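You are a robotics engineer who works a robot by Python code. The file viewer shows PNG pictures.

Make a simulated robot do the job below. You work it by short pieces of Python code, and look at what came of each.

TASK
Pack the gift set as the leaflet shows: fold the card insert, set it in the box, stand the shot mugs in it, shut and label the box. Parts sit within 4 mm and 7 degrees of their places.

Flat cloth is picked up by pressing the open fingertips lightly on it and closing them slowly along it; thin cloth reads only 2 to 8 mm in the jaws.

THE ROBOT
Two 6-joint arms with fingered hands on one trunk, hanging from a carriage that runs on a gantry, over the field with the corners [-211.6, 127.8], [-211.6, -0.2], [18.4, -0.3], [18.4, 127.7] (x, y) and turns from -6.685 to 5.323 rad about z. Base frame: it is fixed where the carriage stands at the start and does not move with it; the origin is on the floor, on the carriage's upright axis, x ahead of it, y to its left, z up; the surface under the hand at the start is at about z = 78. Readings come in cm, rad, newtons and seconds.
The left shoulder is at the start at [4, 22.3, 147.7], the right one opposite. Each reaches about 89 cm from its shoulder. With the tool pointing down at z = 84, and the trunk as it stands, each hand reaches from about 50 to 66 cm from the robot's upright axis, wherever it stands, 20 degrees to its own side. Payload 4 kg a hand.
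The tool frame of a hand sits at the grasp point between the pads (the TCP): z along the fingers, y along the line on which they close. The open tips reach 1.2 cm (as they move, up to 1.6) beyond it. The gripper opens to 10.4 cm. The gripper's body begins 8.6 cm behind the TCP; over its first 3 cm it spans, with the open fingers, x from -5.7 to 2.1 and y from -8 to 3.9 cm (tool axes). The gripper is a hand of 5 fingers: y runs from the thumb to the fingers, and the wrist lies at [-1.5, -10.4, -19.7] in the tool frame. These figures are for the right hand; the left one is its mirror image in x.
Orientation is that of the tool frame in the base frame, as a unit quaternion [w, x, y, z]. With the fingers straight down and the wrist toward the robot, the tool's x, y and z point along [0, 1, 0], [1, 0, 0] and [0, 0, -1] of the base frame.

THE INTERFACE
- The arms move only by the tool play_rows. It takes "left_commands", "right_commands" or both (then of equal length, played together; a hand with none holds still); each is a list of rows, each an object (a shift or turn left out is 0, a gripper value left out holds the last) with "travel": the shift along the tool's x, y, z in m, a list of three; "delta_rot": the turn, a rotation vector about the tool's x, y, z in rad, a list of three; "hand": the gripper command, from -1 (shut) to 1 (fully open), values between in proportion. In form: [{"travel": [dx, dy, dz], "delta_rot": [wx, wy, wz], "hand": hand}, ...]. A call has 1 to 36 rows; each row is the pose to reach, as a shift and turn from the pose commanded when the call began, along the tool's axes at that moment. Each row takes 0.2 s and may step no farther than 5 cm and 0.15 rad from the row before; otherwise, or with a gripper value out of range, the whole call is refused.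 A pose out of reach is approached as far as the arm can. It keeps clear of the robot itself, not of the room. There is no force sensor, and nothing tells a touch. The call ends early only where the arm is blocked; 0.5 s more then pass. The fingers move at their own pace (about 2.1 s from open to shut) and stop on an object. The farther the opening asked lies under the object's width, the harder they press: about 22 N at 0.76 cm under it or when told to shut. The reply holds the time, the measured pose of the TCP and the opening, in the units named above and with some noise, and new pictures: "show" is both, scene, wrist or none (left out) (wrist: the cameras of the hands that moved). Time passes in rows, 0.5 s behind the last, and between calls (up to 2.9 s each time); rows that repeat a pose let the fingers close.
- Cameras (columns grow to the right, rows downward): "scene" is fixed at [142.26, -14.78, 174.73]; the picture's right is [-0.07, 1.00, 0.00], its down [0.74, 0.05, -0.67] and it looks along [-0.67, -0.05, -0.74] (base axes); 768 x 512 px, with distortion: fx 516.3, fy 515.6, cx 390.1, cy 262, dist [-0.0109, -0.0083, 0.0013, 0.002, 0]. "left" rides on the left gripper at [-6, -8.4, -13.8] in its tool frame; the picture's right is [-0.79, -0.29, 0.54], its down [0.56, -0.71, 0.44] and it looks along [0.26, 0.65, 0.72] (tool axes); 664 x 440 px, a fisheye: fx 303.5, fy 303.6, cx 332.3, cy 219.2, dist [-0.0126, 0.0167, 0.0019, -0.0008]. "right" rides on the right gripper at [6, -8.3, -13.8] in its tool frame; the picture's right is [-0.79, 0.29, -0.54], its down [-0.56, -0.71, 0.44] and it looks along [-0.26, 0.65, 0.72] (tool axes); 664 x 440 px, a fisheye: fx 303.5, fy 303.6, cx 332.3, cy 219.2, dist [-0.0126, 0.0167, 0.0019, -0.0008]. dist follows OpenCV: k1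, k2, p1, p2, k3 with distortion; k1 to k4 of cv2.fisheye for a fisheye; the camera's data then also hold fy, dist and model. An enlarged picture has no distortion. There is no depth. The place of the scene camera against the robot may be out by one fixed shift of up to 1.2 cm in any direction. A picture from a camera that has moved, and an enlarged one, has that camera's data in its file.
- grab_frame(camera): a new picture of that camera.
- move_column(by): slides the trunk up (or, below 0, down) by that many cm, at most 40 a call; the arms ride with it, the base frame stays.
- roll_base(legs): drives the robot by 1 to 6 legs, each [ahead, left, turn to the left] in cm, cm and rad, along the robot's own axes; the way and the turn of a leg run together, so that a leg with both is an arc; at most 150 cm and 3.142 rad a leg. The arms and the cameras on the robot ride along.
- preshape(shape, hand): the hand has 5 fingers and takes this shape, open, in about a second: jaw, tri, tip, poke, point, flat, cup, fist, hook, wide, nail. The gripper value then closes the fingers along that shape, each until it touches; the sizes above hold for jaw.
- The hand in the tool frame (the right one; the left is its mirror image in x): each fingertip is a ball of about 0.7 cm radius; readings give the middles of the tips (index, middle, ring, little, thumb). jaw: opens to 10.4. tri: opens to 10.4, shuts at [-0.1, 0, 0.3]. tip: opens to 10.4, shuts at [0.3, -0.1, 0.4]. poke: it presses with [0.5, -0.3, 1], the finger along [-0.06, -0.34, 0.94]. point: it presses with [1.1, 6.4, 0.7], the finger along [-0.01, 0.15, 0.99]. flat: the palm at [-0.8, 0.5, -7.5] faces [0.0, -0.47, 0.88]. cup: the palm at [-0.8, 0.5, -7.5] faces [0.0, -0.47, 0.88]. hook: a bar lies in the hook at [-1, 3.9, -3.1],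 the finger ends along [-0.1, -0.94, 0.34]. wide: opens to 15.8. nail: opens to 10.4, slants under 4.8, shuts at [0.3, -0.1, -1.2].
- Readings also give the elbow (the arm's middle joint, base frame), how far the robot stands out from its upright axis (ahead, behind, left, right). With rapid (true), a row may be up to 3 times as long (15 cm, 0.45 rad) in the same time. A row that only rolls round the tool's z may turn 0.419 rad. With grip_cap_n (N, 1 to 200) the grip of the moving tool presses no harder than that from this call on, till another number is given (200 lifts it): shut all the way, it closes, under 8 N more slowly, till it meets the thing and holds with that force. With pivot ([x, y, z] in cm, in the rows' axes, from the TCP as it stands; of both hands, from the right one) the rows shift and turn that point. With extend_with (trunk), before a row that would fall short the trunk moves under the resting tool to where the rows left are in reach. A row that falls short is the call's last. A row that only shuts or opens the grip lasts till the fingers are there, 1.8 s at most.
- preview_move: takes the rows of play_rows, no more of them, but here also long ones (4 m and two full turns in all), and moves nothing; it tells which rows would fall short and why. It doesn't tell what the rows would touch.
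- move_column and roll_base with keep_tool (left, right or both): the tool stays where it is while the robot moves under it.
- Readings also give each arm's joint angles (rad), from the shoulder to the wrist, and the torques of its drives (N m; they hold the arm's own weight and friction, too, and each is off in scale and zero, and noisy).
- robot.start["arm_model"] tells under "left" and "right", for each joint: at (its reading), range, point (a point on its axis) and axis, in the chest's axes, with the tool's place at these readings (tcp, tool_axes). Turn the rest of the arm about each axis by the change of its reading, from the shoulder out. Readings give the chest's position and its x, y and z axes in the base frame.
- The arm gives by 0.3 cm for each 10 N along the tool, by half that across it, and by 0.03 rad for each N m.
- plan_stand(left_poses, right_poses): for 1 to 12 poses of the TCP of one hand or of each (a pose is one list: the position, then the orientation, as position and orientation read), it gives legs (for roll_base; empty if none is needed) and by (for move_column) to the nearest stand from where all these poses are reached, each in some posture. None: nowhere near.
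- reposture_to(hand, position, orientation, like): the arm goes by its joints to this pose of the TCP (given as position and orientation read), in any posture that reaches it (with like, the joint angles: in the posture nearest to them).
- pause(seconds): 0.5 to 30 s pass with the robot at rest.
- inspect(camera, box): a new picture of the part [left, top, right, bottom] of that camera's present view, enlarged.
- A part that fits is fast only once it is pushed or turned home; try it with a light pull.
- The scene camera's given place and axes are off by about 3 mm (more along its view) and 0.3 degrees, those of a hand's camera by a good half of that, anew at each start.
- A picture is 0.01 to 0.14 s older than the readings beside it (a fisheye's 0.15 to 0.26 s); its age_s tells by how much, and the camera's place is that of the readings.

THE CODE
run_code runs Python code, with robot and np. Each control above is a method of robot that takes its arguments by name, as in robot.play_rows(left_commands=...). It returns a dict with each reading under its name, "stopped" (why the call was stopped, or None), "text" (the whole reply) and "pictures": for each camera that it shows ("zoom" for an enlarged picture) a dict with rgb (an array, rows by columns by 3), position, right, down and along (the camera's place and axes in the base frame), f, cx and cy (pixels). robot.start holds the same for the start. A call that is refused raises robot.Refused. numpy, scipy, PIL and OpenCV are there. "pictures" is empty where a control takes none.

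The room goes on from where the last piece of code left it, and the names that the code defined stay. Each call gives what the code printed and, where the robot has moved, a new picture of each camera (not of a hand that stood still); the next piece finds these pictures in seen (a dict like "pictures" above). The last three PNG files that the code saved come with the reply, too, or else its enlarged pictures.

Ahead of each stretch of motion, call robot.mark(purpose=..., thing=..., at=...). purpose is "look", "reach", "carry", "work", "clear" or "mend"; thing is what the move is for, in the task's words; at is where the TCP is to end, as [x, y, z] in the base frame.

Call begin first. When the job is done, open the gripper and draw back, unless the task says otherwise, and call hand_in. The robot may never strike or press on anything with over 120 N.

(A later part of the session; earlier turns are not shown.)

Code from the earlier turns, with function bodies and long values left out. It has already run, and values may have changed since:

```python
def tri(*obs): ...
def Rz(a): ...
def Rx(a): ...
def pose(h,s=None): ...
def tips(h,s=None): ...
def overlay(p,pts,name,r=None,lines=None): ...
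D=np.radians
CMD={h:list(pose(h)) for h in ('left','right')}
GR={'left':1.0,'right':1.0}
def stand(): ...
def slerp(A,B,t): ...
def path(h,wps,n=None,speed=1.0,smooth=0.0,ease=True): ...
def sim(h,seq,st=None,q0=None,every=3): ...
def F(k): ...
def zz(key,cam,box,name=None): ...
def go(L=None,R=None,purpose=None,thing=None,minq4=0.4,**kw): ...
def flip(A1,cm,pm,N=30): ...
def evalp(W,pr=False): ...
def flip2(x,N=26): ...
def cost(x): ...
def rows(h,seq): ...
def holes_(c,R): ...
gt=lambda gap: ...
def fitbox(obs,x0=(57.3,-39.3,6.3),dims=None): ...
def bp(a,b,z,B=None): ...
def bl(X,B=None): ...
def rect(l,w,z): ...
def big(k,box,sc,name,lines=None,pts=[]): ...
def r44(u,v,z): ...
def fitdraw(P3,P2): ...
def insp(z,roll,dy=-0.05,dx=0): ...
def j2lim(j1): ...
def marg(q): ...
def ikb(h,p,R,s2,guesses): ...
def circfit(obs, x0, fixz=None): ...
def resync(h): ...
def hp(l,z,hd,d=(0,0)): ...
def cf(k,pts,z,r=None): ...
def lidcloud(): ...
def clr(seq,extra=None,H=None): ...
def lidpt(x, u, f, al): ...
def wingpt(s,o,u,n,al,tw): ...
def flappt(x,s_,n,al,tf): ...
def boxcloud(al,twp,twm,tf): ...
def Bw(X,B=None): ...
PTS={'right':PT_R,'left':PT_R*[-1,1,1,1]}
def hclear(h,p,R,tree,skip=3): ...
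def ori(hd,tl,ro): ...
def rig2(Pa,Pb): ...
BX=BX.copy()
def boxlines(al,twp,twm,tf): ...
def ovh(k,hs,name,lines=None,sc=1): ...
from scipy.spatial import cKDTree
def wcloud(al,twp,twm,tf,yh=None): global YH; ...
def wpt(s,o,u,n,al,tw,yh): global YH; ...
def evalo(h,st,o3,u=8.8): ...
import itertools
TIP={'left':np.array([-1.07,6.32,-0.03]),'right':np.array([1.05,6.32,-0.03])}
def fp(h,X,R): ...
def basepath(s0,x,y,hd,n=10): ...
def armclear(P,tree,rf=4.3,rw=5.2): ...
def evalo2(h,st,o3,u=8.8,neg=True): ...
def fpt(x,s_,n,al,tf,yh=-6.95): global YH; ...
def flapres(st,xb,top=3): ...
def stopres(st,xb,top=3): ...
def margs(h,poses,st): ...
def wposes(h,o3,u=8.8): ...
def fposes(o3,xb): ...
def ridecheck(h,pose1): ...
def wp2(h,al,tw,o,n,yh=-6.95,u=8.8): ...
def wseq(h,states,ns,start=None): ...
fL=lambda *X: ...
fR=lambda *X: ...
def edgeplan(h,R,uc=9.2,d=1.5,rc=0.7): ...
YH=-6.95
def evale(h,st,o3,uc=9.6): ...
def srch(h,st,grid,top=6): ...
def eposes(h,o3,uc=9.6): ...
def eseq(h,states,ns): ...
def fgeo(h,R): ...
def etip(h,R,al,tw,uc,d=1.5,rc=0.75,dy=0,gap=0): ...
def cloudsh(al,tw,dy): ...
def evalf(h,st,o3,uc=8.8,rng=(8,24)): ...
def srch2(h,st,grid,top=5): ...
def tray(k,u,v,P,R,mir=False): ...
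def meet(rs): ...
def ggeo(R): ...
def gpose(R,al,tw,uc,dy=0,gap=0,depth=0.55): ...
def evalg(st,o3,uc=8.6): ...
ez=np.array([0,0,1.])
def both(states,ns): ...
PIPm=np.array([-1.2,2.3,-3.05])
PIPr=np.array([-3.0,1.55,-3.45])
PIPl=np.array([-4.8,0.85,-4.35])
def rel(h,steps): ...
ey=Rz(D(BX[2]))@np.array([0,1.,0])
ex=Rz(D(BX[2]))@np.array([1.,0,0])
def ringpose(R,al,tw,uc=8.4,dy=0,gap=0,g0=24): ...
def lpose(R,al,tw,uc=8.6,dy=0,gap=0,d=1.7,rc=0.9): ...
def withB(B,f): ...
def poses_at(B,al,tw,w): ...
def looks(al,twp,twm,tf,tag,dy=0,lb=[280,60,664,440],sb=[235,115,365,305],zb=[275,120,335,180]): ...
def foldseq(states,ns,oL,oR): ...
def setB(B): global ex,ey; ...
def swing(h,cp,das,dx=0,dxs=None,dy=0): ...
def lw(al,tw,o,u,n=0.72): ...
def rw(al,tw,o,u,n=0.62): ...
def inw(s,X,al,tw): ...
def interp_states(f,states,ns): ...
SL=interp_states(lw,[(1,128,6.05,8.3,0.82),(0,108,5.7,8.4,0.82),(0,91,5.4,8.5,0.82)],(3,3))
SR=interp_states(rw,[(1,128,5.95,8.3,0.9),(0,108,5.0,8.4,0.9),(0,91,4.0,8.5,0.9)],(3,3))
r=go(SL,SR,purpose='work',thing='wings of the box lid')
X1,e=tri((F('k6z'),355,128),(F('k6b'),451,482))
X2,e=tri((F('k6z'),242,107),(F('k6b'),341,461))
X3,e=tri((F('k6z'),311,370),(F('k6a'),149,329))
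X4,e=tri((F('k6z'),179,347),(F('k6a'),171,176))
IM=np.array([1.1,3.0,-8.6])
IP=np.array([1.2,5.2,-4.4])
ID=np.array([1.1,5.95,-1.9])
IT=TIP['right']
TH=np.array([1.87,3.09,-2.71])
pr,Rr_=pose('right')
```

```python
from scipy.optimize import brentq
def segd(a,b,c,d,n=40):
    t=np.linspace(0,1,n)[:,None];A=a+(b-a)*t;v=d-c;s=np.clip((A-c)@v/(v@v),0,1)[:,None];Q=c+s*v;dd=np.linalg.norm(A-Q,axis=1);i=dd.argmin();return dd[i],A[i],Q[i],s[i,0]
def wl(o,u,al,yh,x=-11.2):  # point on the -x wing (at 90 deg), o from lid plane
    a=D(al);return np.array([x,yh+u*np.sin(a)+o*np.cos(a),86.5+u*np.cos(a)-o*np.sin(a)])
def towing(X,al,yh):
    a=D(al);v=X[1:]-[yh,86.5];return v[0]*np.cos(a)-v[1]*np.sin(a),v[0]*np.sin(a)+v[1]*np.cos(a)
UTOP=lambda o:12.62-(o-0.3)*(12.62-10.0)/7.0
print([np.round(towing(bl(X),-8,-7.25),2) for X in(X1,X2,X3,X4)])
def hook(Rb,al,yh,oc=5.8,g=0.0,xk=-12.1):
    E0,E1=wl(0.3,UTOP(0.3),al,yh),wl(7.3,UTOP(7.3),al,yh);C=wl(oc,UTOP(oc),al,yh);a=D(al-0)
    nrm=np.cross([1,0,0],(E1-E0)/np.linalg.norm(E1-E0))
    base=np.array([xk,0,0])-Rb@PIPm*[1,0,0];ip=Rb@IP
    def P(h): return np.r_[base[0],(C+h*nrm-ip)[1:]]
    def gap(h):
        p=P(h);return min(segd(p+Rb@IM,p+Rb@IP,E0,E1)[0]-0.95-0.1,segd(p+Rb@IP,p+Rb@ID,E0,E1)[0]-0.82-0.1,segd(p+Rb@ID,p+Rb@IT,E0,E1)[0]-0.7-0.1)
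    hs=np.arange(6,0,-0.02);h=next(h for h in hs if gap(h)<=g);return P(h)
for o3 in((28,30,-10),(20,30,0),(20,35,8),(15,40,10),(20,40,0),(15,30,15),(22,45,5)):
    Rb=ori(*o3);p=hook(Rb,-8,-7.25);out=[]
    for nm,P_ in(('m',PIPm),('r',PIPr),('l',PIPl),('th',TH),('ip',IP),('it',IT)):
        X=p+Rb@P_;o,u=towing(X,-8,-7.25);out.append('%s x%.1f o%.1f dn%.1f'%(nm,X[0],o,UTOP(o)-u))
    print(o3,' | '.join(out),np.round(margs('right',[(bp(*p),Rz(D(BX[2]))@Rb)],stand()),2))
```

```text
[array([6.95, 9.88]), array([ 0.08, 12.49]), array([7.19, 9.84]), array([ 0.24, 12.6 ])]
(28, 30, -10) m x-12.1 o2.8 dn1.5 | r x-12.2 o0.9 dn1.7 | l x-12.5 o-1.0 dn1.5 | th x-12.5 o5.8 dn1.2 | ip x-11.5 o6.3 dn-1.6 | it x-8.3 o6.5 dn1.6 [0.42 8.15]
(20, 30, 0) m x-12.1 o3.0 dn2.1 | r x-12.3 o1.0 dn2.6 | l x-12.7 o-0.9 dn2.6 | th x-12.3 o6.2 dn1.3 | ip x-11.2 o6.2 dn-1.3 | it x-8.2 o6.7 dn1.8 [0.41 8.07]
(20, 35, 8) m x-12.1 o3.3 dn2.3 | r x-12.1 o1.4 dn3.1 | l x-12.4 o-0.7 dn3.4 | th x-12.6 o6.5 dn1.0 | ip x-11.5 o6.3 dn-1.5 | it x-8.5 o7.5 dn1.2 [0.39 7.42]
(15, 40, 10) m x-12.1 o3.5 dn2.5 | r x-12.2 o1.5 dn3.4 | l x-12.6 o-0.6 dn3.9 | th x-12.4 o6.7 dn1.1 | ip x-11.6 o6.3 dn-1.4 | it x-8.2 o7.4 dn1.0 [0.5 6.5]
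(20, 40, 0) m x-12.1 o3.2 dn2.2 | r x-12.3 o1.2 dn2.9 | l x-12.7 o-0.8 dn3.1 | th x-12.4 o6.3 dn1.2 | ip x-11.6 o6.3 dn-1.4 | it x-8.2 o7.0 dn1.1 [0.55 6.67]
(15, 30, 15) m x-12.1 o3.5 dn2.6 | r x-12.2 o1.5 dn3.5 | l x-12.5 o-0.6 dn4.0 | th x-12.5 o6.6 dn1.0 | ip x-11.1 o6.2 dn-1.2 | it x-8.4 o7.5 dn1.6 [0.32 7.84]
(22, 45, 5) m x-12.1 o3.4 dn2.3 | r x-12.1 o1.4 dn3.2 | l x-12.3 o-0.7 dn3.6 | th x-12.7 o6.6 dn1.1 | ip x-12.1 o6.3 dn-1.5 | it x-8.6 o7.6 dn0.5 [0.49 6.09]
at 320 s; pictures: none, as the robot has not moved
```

```python
Rh=ori(10,36,4);Bm=Rz(D(BX[2]))
ph=hook(Rh,-8,-7.25,oc=5.3,xk=-12.2)
print(' | '.join('%s x%.2f o%.1f dn%.1f'%(nm,(ph+Rh@P_)[0],towing(ph+Rh@P_,-8,-7.25)[0],UTOP(towing(ph+Rh@P_,-8,-7.25)[0])-towing(ph+Rh@P_,-8,-7.25)[1]) for nm,P_ in(('m',PIPm),('r',PIPr),('l',PIPl),('th',TH),('ip',IP),('it',IT))))
p0,R0=CMD['right']
pup=bp(*(ph+[-3.3,-0.3,1.6]))
SR=path('right',[(p0-2.2*ex+1.2*ez,R0),(p0-4.3*ex+4.6*ez-1.0*ey,slerp(R0,Bm@Rh,0.35)),(pup+0.3*ez+2*ey,slerp(R0,Bm@Rh,0.9)),(pup,Bm@Rh)],speed=0.55,smooth=0.6)
for tw in(60,70,80):
    T=cKDTree(wcloud(-8,90,tw,0,-7.25));print(tw,[round(float(hclear('right',p,R,T,0)[0]),1) for p,R,g in SR])
print(bl(pup+Bm@Rh@TH).round(1),bl(pup+Bm@Rh@IT).round(1));q=sim('right',SR,every=4);print(marg(q))
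```

```text
m x-12.20 o2.8 dn2.5 | r x-12.64 o0.8 dn3.1 | l x-13.32 o-1.1 dn3.4 | th x-12.03 o6.0 dn1.4 | ip x-11.17 o5.7 dn-1.2 | it x-7.77 o6.0 dn1.6
60 [-0.5, -0.7, -0.1, 0.2, 0.8, 0.2, 0.5, 0.2, 0.1]
70 [-0.6, -0.3, 0.4, 1.2, 1.6, 1.3, 1.4, 0.9, 0.5]
80 [-0.5, 0.2, 1.4, 2.4, 2.6, 2.0, 0.7, 0.1, -0.1]
[-15.3  -2.9  98. ] [-11.1  -2.8  97.7]
   3 [ 39.8 -41.8  93.9] e0.0 [ 0.21  0.28  2.07  1.35 -1.45 -0.86] elb [  3. -28.  92.] wr [ 22. -50. 105.]
   7 [ 40.4 -46.3  94. ] e0.0 [ 0.27  0.35  1.93  1.41 -1.33 -0.77] elb [  2. -31.  93.] wr [ 22. -54. 104.]
   8 [ 40.4 -46.9  93.9] e0.0 [ 0.28  0.35  1.9   1.42 -1.32 -0.77] elb [  2. -31.  93.] wr [ 22. -54. 104.]
right rows 9 worst 0.01 jump 0.07
0.5453839871776072
at 320 s; pictures: none, as the robot has not moved
```

```python
pup=bp(*(ph+[-3.5,-0.3,3.0]))
SR=path('right',[(p0-2.4*ex+1.2*ez,R0),(p0-4.6*ex+5.0*ez-1.0*ey,slerp(R0,Bm@Rh,0.35)),(pup+0.2*ez+2*ey,slerp(R0,Bm@Rh,0.9)),(pup,Bm@Rh)],speed=0.5,smooth=0.6)
for tw in(55,70,85):
    T=cKDTree(wcloud(-8,90,tw,0,-7.25));print(tw,[round(float(hclear('right',p,R,T,0)[0]),1) for p,R,g in SR])
SL=rel('left',[(0,-0.1,-0.05),(0,-0.2,-0.1),(0,-0.3,-0.15)])
r=go(None,SR,purpose='reach',thing='top edge of the lid wing')
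if r is not None:
    zz('m0s','scene',[245,125,345,225],'x1.png');zz('m0l','left',[520,60,664,240],'x2.png');zz('m0r','right',[250,130,500,380],'x3.png')
```

```text
55 [-0.6, -0.3, -0.7, 0.3, 0.7, 1.1, 0.9, 0.9, 1.0, 1.0]
70 [-0.6, -0.4, 0.3, 1.2, 1.9, 2.0, 1.9, 2.0, 1.8, 1.5]
85 [-0.3, 0.7, 1.9, 2.9, 3.5, 3.2, 2.0, 1.0, 0.7, 0.5]
right pos [ 40.34 -46.87  95.29] err [0.11 0.03 0.01] rot err [ 0.003 -0.004 -0.001] gap 0.0 
   q [0.281, 0.375, 0.0, 1.937, 1.433, -1.312, -0.73] tau [12.41, 4.04, 0.06, 7.12, 0.36, 0.81, 0.09] elb [1.97, -31.87, 93.55]
at 323 s; pictures: scene, right, x1.png, x2.png, x3.png
```

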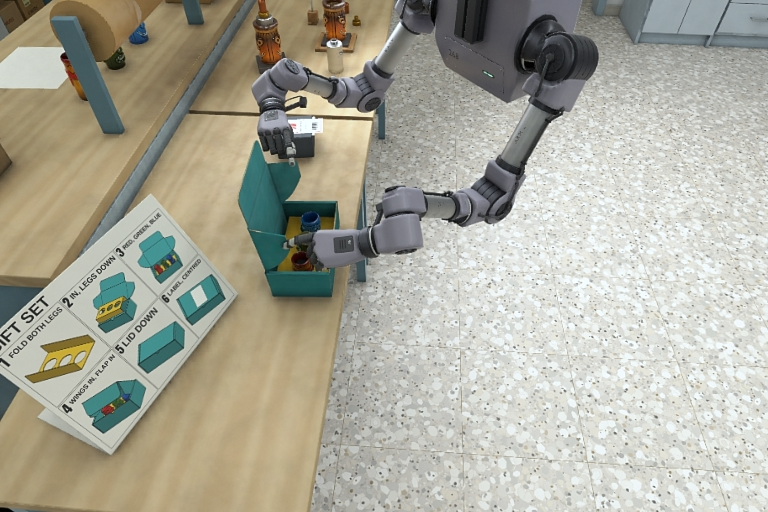

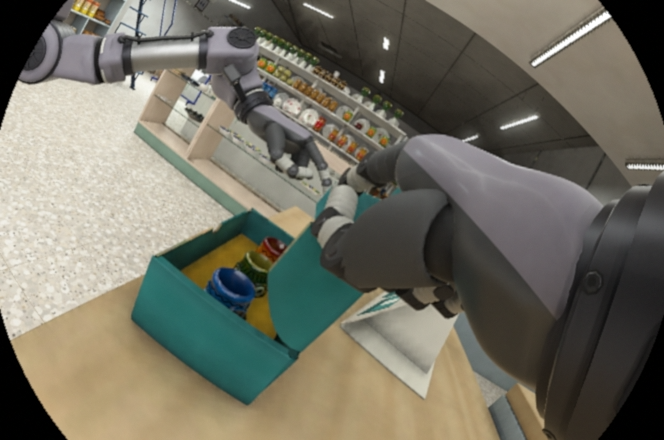

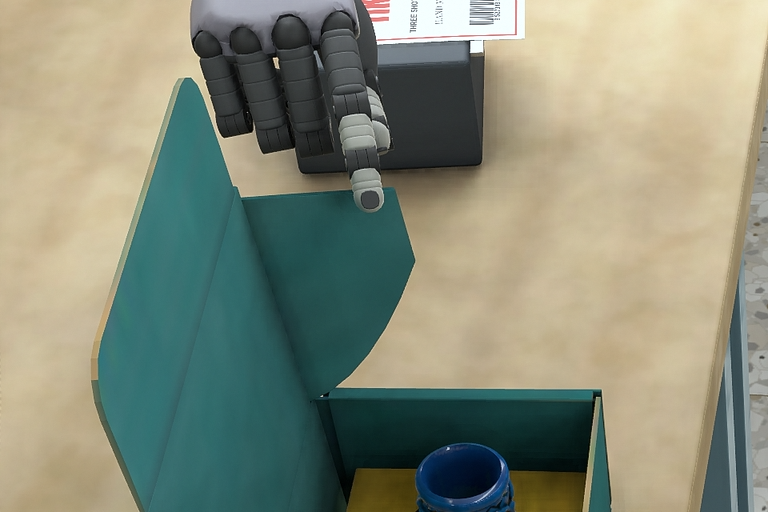

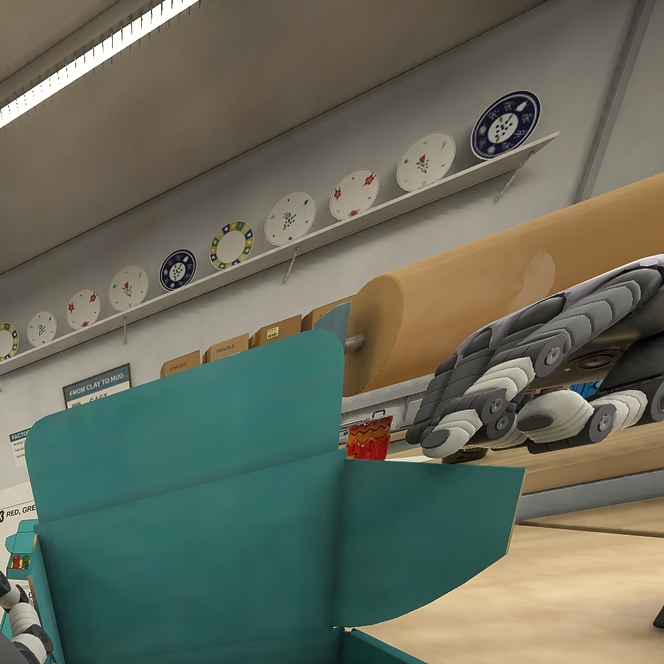

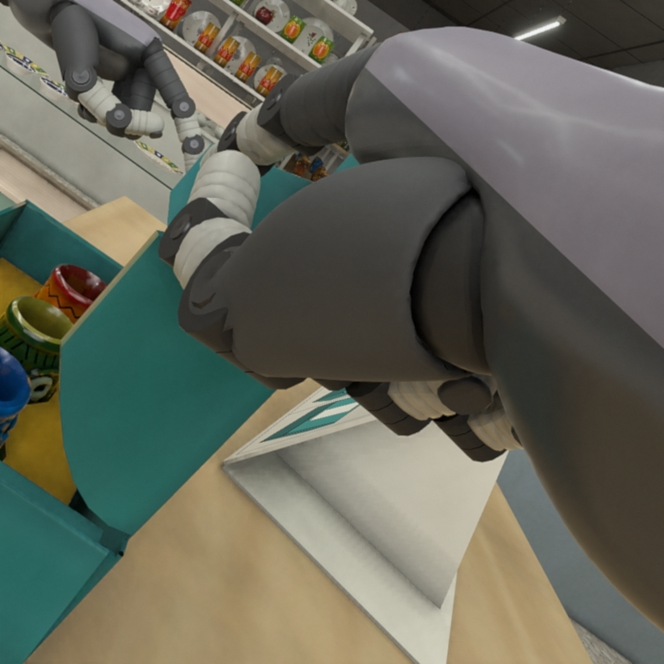

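```python
X1,e=tri((F('m0s'),394,189),(F('m0l'),526,468));print('-x tip top',bl(X1).round(2),e)
X5,e=tri((F('m0s'),415,261),(F('m0l'),507,553));print('-x tip low',bl(X5).round(2),e)
X2,e=tri((F('m0s'),241,198),(F('m0l'),346,460));print('-x root top',bl(X2).round(2),e)
v=bl(X1)-bl(X2);print('theta',np.degrees(np.arctan2(towing(bl(X1),-7.5,-7.2)[0]-towing(bl(X2),-7.5,-7.2)[0],-v[0])))
pr,Rr_=pose('right')
for nm,P_ in(('IP',IP),('IT',IT),('TH',TH),('PIPm',PIPm)): print(nm,bl(pr+Rr_@P_).round(2))
overlay(F('m0l'),[pr+Rr_@P_ for P_ in(IM,IP,ID,IT,TH,PIPm,PIPr,PIPl)],'x1.png',r=0.75);overlay(F('m0s'),[pr+Rr_@P_ for P_ in(IM,IP,ID,IT,TH,PIPm,PIPr,PIPl)],'x2.png',r=0.75,lines=boxlines(-7.5,90,70,0))
```

```text
-x tip top [-14.7   -2.23  97.03] [0.07, 0.07]
-x tip low [-14.59  -1.71  92.81] [0.03, 0.03]
-x root top [-11.42  -8.75  98.89] [0.12, 0.12]
theta 62.171819950366014
IP [-14.58  -3.55 101.97]
IT [-11.17  -2.79  99.12]
TH [-15.43  -2.9   99.41]
PIPm [-15.6   -6.06  99.03]
at 323 s; pictures: x1.png, x2.png
```

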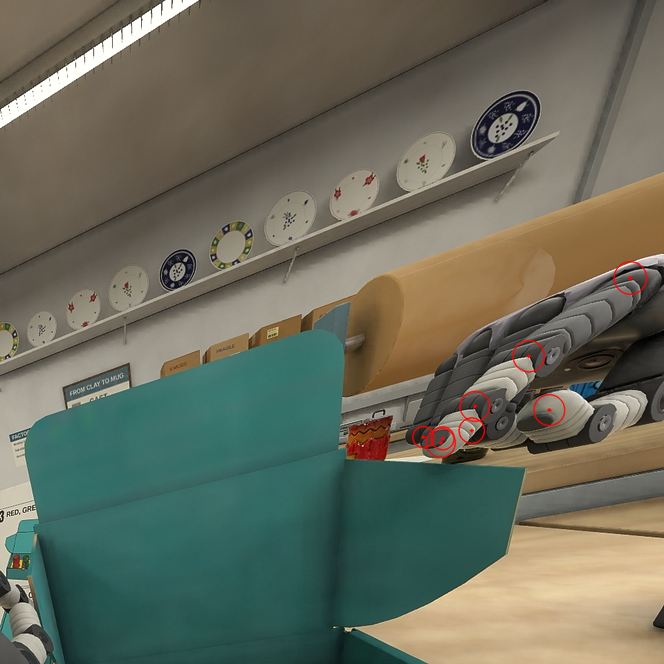

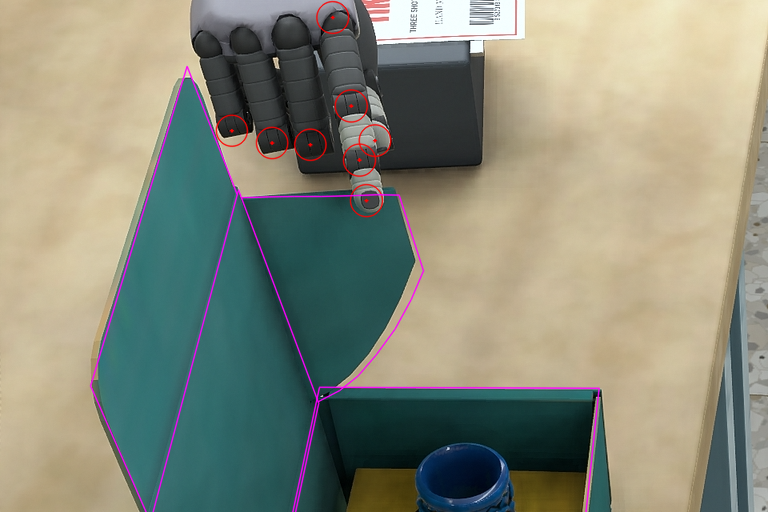

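```python
def wp3(o,u,n,al,tw,yh):  # -x wing; o measured from the lid plane, pivot at x=-11.25
    t=D(tw);a=D(al);x=-(11.25+(o-0.2)*np.cos(t)+n*np.sin(t));f=0.2+(o-0.2)*np.sin(t)-n*np.cos(t)
    return np.array([x,yh+u*np.sin(a)+f*np.cos(a),86.5+u*np.cos(a)-f*np.sin(a)])
print(wp3(7.3,9.85,0,-7.5,62,-7.15).round(2),wp3(0.3,12.55,0,-7.5,62,-7.15).round(2))
UTOP=lambda o:12.55-(o-0.3)*(12.55-9.85)/7.0
def hook2(Rb,al,tw,yh,ot=5.7,g=0.0,nt=0.8):
    E0,E1=wp3(0.3,UTOP(0.3),0,al,tw,yh),wp3(7.3,UTOP(7.3),0,al,tw,yh)
    def P(u): return wp3(ot,u,nt,al,tw,yh)-Rb@TH
    def gap(u):
        p=P(u);return min(segd(p+Rb@IM,p+Rb@IP,E0,E1)[0]-0.95-0.1,segd(p+Rb@IP,p+Rb@ID,E0,E1)[0]-0.82-0.1,segd(p+Rb@ID,p+Rb@IT,E0,E1)[0]-0.7-0.1)
    u=next(u for u in np.arange(14,5,-0.02) if gap(u)<=g);return P(u),UTOP(ot)-u
for tw,hd in((62,10),(62,25),(75,18),(93,10),(93,5)):
    Rb=ori(hd,36,4);p,dn=hook2(Rb,-7.5,tw,-7.15,g=0.15)
    T=cKDTree(wcloud(-7.5,90,tw,0,-7.15));S=PTS['right'];d=T.query(bp(*p)+S[:,:3]@(Bm@Rb).T)[0]-S[:,3]
    print(tw,hd,'thumb below edge %.2f'%dn,(p+Rb@TH).round(2),'knuckles',d[[7,10,13]].round(2))
```

```text
[-14.58  -2.02  97.11] [-11.3   -8.5   98.98]
62 10 thumb below edge 0.63 [-14.54  -3.79  96.87] knuckles [1.4  2.7  4.22]
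62 25 thumb below edge 0.97 [-14.54  -3.75  96.53] knuckles [0.69 1.54 2.72]
75 18 thumb below edge 1.07 [-13.45  -3.12  96.51] knuckles [0.45 1.05 2.17]
93 10 thumb below edge 1.21 [-11.76  -2.67  96.43] knuckles [-0.01  0.21  1.32]
93 5 thumb below edge 1.15 [-11.76  -2.68  96.49] knuckles [0.26 0.66 1.76]
at 323 s; pictures: none, as the robot has not moved
```

```python
gr=GR['right'];gl=GR['left']
def HK(al,tw,hd,g,nt=0.8,ot=5.6,yh=-7.15):
    Rb=ori(hd,36,4);p,dn=hook2(Rb,al,tw,yh,ot=ot,g=g,nt=nt);return (bp(*p),Bm@Rb,gr)
SR=path('right',[HK(-7.5,62,13,1.2,1.5)[:2],HK(-7.5,62,14,0.15,1.1)[:2]],n=4)
SR+=[HK(-7.5,tw,hd,0.12) for tw,hd in((64,14),(71,13),(79,11),(87,9),(93,7.5),(95,7))]
ph,Rhh,_=HK(-7.5,95,7,0.0);Rb=Bm.T@Rhh;pb=bl(ph)
E0,E1=wp3(0.3,UTOP(0.3),0,-7.5,95,-7.15),wp3(7.3,UTOP(7.3),0,-7.5,95,-7.15)
dd,A,Q,s_=segd(pb+Rb@IP,pb+Rb@ID,E0,E1);OC=0.3+7*s_;CREF=Rb.T@(Q-pb);print('contact o',OC,CREF)
RB0=Rb.copy()
def drive(al,pre,k=0.55,tw=95):
    yh=np.interp(al,[-7.5,0],[-7.15,-6.95]);Rb=Rx(-D(k*(al+7.5)))@RB0
    C=wp3(OC-pre*0.36,UTOP(OC)-pre*0.93,0,al,tw,yh);return (bp(*(C-Rb@CREF)),Bm@Rb,gr)
def lfol(al,o,u,tw=95,n=0.8):
    global YH
    YH=np.interp(al,[-7.5,0],[-7.15,-6.95]);x=lw(al,tw,o,u,n);YH=-6.95;return x
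SR+=[drive(-7.5,0.15),drive(-5,0.3),drive(-1,0.35),drive(3,0.4),drive(7,0.4),drive(11,0.4),drive(14,0.4)]
YH=-7.15;o0,u0,n0=inw(1,CMD['left'][0]+CMD['left'][1]@TIP['left'],-7.5,90);YH=-6.95;print(o0,u0,n0)
SL=[(CMD['left'][0],CMD['left'][1],gl)]*7+[lfol(-7.5,o0-0.05*i,u0,90+1.6*i) for i in(1,2,3)]+[lfol(-7.5,o0-0.2,u0),lfol(-5,6.2,9.0),lfol(-1,6.0,8.9),lfol(3,5.9,8.9),lfol(7,5.8,8.8),lfol(11,5.7,8.8),lfol(14,5.6,8.8)]
print(len(SL),len(SR));q=sim('right',SR,every=5)
for al in(14,28,42):
    p,R,_=drive(al,0.3);T=cKDTree(wcloud(al,95,95,0,-6.95));S=PTS['right'];d=T.query(p+S[:,:3]@R.T)[0]-S[:,3];print(al,np.round(margs('right',[(p,R)],stand()),2),[(int(i),round(float(d[i]),1)) for i in np.argsort(d)[:8]],bl(p+R@TH).round(1),bl(p+R@IT).round(1))
```

```text
contact o 5.125816898847414 [ 1.09998301  4.49611049 -3.57909436]
6.674936988467413 7.694574039161072 0.7256321152669152
17 17
   4 [ 41.6 -47.7  92.6] e0.0 [ 0.35  0.32  1.77  1.45 -1.39 -0.87] elb [  5. -32.  94.] wr [ 24. -57. 102.]
   9 [ 44.1 -46.5  92.3] e0.0 [ 0.29  0.21  1.86  1.26 -1.33 -0.78] elb [  7. -29.  92.] wr [ 25. -53. 102.]
   14 [ 43.9 -44.5  90.7] e0.0 [ 0.21  0.14  1.95  1.15 -1.32 -0.9 ] elb [  7. -25.  91.] wr [ 25. -50. 101.]
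   16 [ 43.9 -43.7  90. ] e0.0 [ 0.18  0.11  1.98  1.09 -1.32 -0.96] elb [  7. -24.  90.] wr [ 25. -48. 101.]
right rows 17 worst 0.02 jump 0.06
14 [0.46 8.36] [(4, -0.5), (7, 0.1), (16, 0.1), (3, 0.3), (10, 0.3), (12, 1.2), (9, 1.2), (2, 1.2)] [-11.6   0.8  93.8] [-7.3  0.7 93.5]
28 [0.42 9.06] [(4, -0.6), (7, 0.0), (16, 0.2), (3, 0.3), (10, 0.4), (9, 1.2), (2, 1.2), (12, 1.2)] [-11.6   2.6  91.7] [-7.3  2.3 91.4]
42 [0.41 9.33] [(4, -0.6), (7, 0.0), (16, 0.2), (3, 0.3), (10, 0.4), (17, 0.9), (13, 1.1), (5, 1.1)] [-11.6   3.7  89.2] [-7.3  3.5 89. ]
at 323 s; pictures: none, as the robot has not moved
```

```python
SR=path('right',[HK(-7.5,62,13,1.2,1.5)[:2],HK(-7.5,62,14,0.15,1.1)[:2]],n=4)
SR+=[HK(-7.5,tw,hd,0.12) for tw,hd in((64,14),(71,12.5),(79,10),(87,7.5),(93,5.5),(95,5))]
ph,Rhh,_=HK(-7.5,95,5,0.0);RB0=Bm.T@Rhh;pb=bl(ph)
dd,A,Q,s_=segd(pb+RB0@IP,pb+RB0@ID,E0,E1);OC=0.3+7*s_;CREF=RB0.T@(Q-pb)
SR+=[drive(-7.5,0.15),drive(-5,0.3),drive(-1,0.35),drive(3,0.4),drive(7,0.4),drive(11,0.4),drive(14,0.4)]
SL=[(CMD['left'][0],CMD['left'][1],gl)]*7+[lfol(-7.5,o0-0.08*i,u0,90+1.7*i,0.75) for i in(1,2,3)]+[lfol(-7.5,o0-0.35,u0,95,0.75),lfol(-5,6.1,7.8),lfol(-1,5.9,7.9),lfol(3,5.8,8.0),lfol(7,5.7,8.1),lfol(11,5.6,8.2),lfol(14,5.6,8.2)]
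r=go(SL,SR,purpose='work',thing='wings and lid of the box')
if r is not None:
    looks(14,95,95,0,'m1',sb=[245,130,375,310],zb=[265,125,345,235])
```

```text
left pos [ 66.12 -34.51  89.66] err [-0.16 -0.06 -0.11] rot err [-0.001  0.003  0.   ] gap 0.02 
   q [0.276, 0.009, 0.0, 1.805, 0.752, -1.112, -0.232] tau [13.91, 0.35, -0.45, 6.97, 0.37, 0.75, -0.04] elb [45.81, 5.24, 91.2]
right pos [ 43.74 -43.74  90.36] err [-0.06 -0.04  0.29] rot err [-0.001 -0.005 -0.004] gap 0.0 
   q [0.15, 0.099, 0.0, 2.018, 1.061, -1.286, -0.939] tau [8.83, 1.09, 0.1, 5.63, -0.38, 0.06, 0.01] elb [6.55, -23.08, 90.15]
at 327 s; pictures: scene, right, left, o1.png, o2.png, o3.png
```

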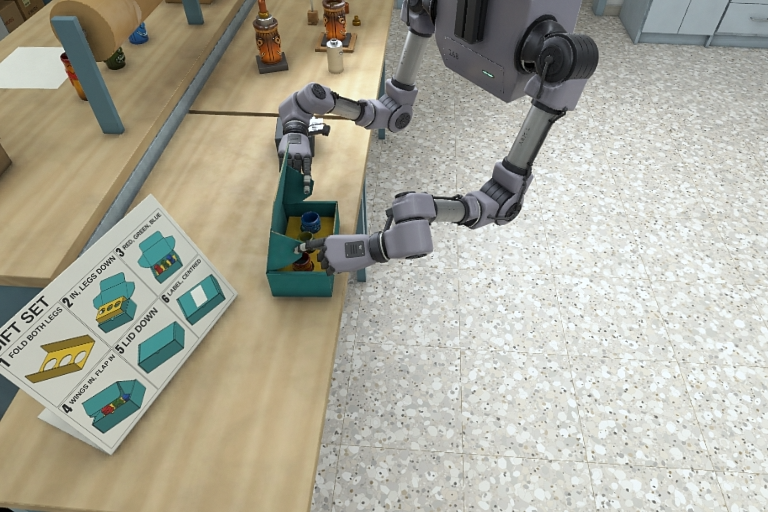

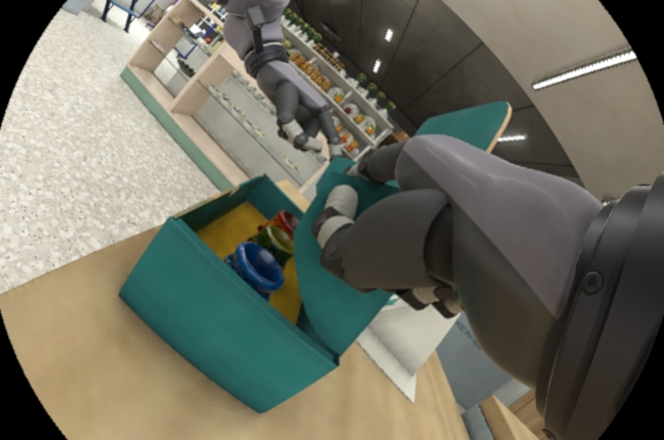

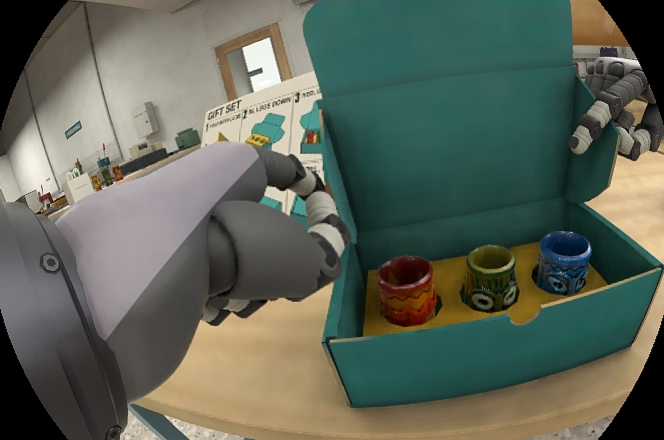

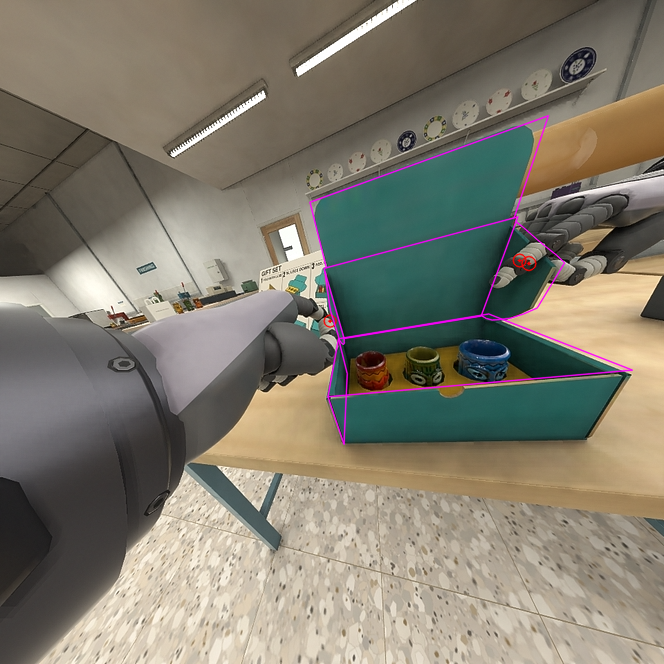

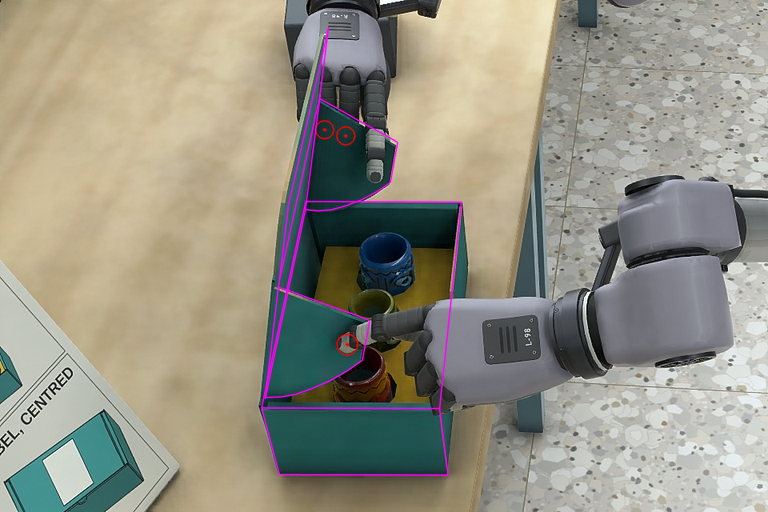

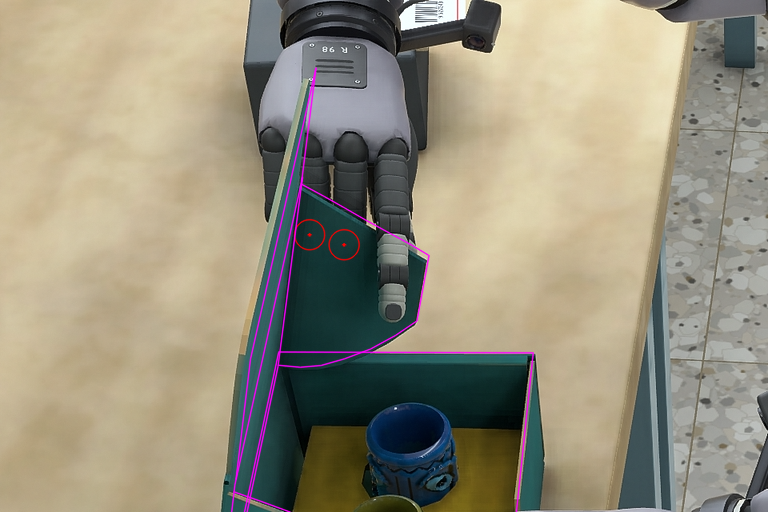

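```python
als=[16,20,25,30,35,39,42,44]
SR=[drive(a,0.4) for a in als];SL=[lfol(a,5.6,8.2+0.3*(a-14)/30) for a in als]
for al,p in((44,SL[-1]),):
    T=cKDTree(wcloud(al,95,95,0,-6.95));print(np.round(hclear('left',p[0],p[1],T,3),1),bl(p[0]+p[1]@TIP['left']).round(1))
r=go(SL,SR,purpose='work',thing='wings and lid of the box')
if r is not None:
    looks(44,95,95,0,'m2',sb=[255,130,385,310],zb=[285,135,365,235])
```

```text
[1. 3.] [11.6  3.  88.7]
left pos [ 66.09 -32.13  85.45] err [-0.01 -0.18  0.08] rot err [-0.001  0.003  0.   ] gap 0.02 
   q [0.192, 0.061, 0.0, 1.782, 0.841, -1.028, -0.307] tau [12.95, 0.09, -0.39, 7.4, 0.17, 0.6, -0.07] elb [45.6, 8.4, 90.19]
right pos [ 43.74 -41.6   86.26] err [0.08 0.07 0.2 ] rot err [-0.    -0.004 -0.004] gap 9.59 
   q [0.012, -0.044, 0.0, 2.061, 0.897, -1.223, -1.311] tau [8.11, -0.97, 0.05, 6.39, -0.3, 0.56, 0.05] elb [7.31, -16.25, 89.21]
at 329 s; pictures: scene, right, left, o1.png, o2.png, o3.png
```

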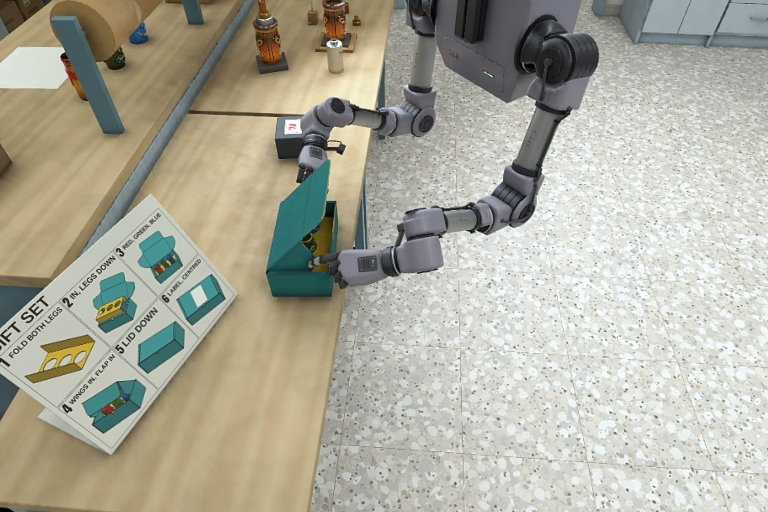

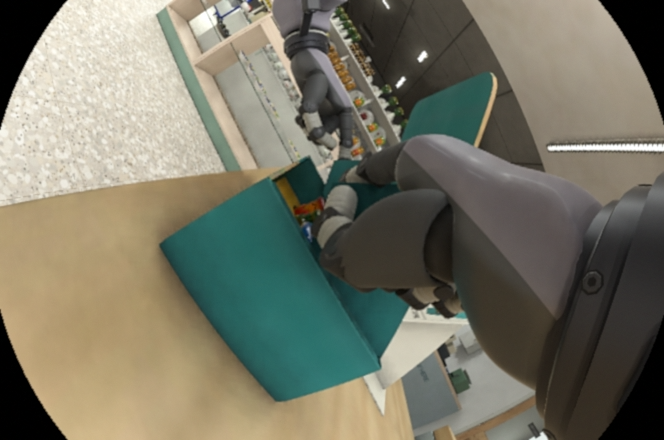

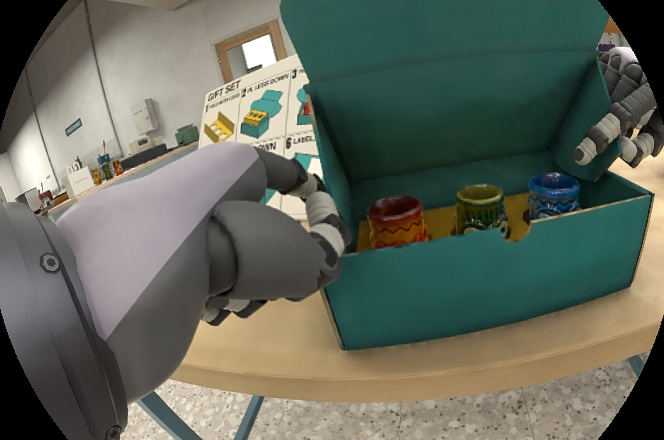

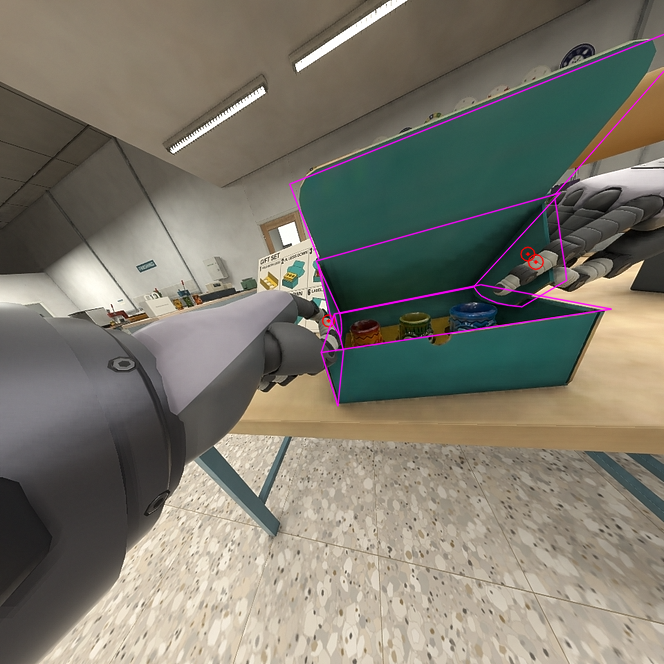

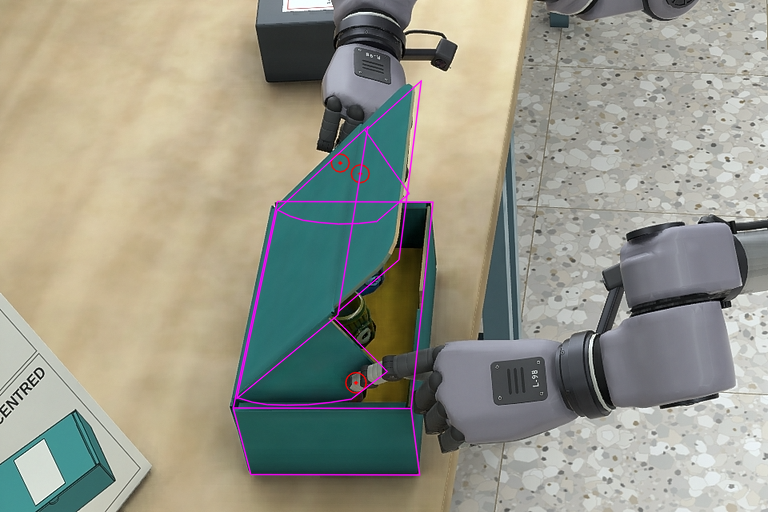

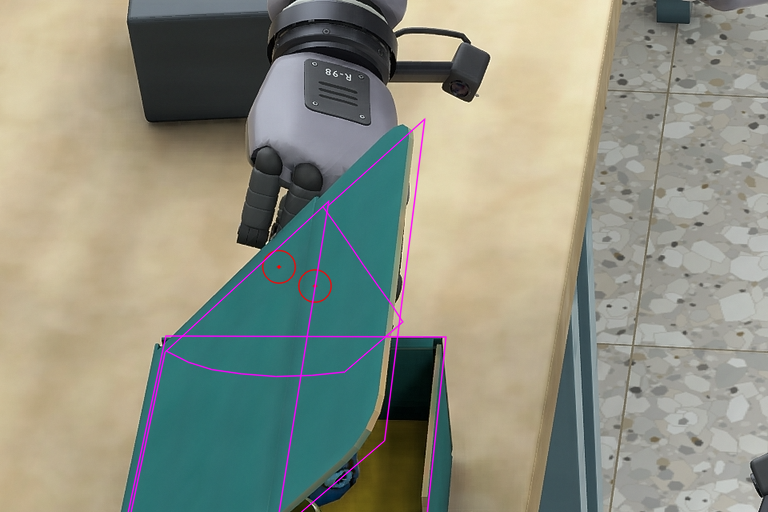

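```python
YH=-6.95
def al_rim(beta):
    f=lambda al:(86.5+13.25*np.cos(D(al))-86.45-0.15/np.cos(D(beta)))-np.tan(D(beta))*(7.1-(-6.95+13.25*np.sin(D(al))))
    return brentq(f,73,95)
print([(b,round(al_rim(b),1)) for b in(0,15,30,45,55,60,65,68)])
def fb(x,s,al,beta,n=0.87): return bp(*flappt(x,s,n,al,90+beta-al))
FP=[(6.5,42,-48),(6.3,65,-25),(6.0,89,0),(5.8,al_rim(30),30),(5.5,al_rim(58),58),(5.3,74,66),(5.2,58,67),(5.1,54,74),(5.0,64,80)]
FTs=[cKDTree(np.vstack([wcloud(al,89,89,90+b-al,-6.95),[bp(x,7.05,z) for x in np.linspace(-12,12,25) for z in(79,80,82,84)],[bp(x,y,78.1) for x in np.linspace(-12,16,15) for y in(8,9.5,11)]])) for s,al,b in FP]
res=[]
for o3 in itertools.product((-95,-85,-75,-65),(0,10,20),(-50,-40,-30,-20)):
    R=ori(*o3);Ps=[fp('left',fb(0.5,*s),R) for s in FP]+[fp('left',bp(0.5,5.3,87.3),R)];m=margs('left',Ps,stand())[0];c=min(hclear('left',p,R_,T) for (p,R_),T in zip(Ps,FTs))
    res.append((round(float(min(m,0.35)*2+min(c[0],0.9)),2),o3,round(float(m),2),np.round(c,1).tolist()))
res.sort(reverse=True);[print(x) for x in res[:6]]
res=[]
for o3 in itertools.product((0,10,20),(10,20,30),(10,20,30)):
    R=ori(*o3);Ps=[fp('right',bp(-1.5,-5.0,87.4),R),fp('right',bp(-1.5,-7.8,85.3),R)];m,dc=margs('right',Ps,stand());c=min(hclear('right',*Ps[0],FTs[2]),hclear('right',*Ps[0],FTs[4]),hclear('right',*Ps[1],FTs[4]),hclear('right',*Ps[1],FTs[7]))
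    res.append((round(float(min(m,0.35)*2+min(c[0],0.9)),2),o3,round(float(m),2),np.round(c,1).tolist(),round(float(dc),1)))
res.sort(reverse=True);[print(x) for x in res[:5]]
```

```text
[(0, 89.6), (15, 88.6), (30, 87.4), (45, 85.7), (55, 83.6), (60, 81.9), (65, 78.9), (68, 74.7)]
(1.6, (-75, 20, -50), 0.36, [1.1, 3.0])
(1.6, (-85, 20, -40), 0.38, [1.4, 3.0])
(1.6, (-85, 20, -50), 0.44, [1.0, 3.0])
(1.55, (-75, 10, -50), 0.33, [1.2, 3.0])
(1.49, (-95, 20, -40), 0.3, [1.3, 7.0])
(1.48, (-95, 20, -50), 0.31, [0.9, 12.0])
(1.46, (10, 10, 20), 0.28, [0.9, 17.0], 12.7)
(1.42, (20, 10, 10), 0.26, [1.1, 16.0], 13.6)
(1.35, (10, 10, 30), 0.23, [1.2, 17.0], 13.4)
(1.23, (20, 10, 20), 0.16, [1.4, 17.0], 14.9)
(1.11, (20, 20, 10), 0.36, [0.4, 17.0], 11.6)
at 329 s; pictures: none, as the robot has not moved
```

```python
OL=ori(-85,18,-42);OR=ori(10,12,22);RL0=CMD['left'][1]
SL=path('left',[fp('left',bp(13.6,3.6,89.6),RL0),fp('left',bp(14.8,5.0,98),slerp(RL0,OL,0.4)),fp('left',bp(12,4.8,104.5),slerp(RL0,OL,0.75)),fp('left',bp(3.5,4.4,104.5),OL),fp('left',fb(0.5,6.5,42,-48,1.7),OL)],speed=0.7,smooth=0.8)
SL+=[fp('left',fb(0.5,6.5,42,-48,1.1),OL)+(gl,),fp('left',fb(0.5,6.5,43.5,-46.5),OL)+(gl,)]
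cl=[round(float(hclear('left',p,R,FTs[0],0)[0]),1) for p,R,g in SL];print(cl)
pr,Rr_=CMD['right'];Sb=pr+PTS['right'][:,:3]@Rr_.T
print('hands',min((np.linalg.norm((p+PTS['left'][:,:3]@R.T)[:,None]-Sb,axis=2)-PTS['left'][:,3:]-PTS['right'][:,3]).min() for p,R,g in SL).round(1))
q=sim('left',SL,every=4)
if min(cl[2:-2])>0.7:
    r=go(SL,None,purpose='reach',thing='flap of the box lid')
    if r is not None: looks(43,89,89,0,'n0',sb=[255,130,385,310],zb=[285,135,365,235])
```

```text
[0.3, 1.3, 2.0, 2.9, 3.4, 2.7, 2.2, 2.2, 2.6, 2.2, 1.7, 1.5, 1.3, 1.0, 0.4, -0.3]
hands 13.3
   3 [ 69.1 -30.2  91.5] e0.0 [ 0.3   0.24  1.81  1.03 -1.18 -0.18] elb [52. 10. 92.] wr [ 75. -11. 102.]
   7 [ 67.4 -29.8 100.6] e0.0 [ 0.49  0.31  1.82  1.25 -1.44 -0.  ] elb [58.  8. 96.] wr [ 78. -13. 111.]
   11 [ 58.6 -30.5 101. ] e0.0 [ 0.44  0.14  1.96  1.19 -1.59  0.08] elb [53.  5. 94.] wr [ 72. -15. 111.]
   15 [ 56.4 -29.3  98.7] e0.0 [ 0.34  0.11  2.02  1.16 -1.58  0.06] elb [50.  6. 92.] wr [ 69. -14. 109.]
left rows 16 worst 0.01 jump 0.07
left pos [ 56.25 -29.26  98.82] err [-0.11  0.01  0.07] rot err [-0.003  0.001 -0.004] gap 0.02 
   q [0.347, 0.108, 0.0, 2.019, 1.168, -1.587, 0.052] tau [13.64, 1.5, -0.34, 5.41, 0.52, 0.53, -0.07] elb [50.08, 6.11, 92.37]
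at 333 s; pictures: scene, right, left, o1.png, o2.png, o3.png
```

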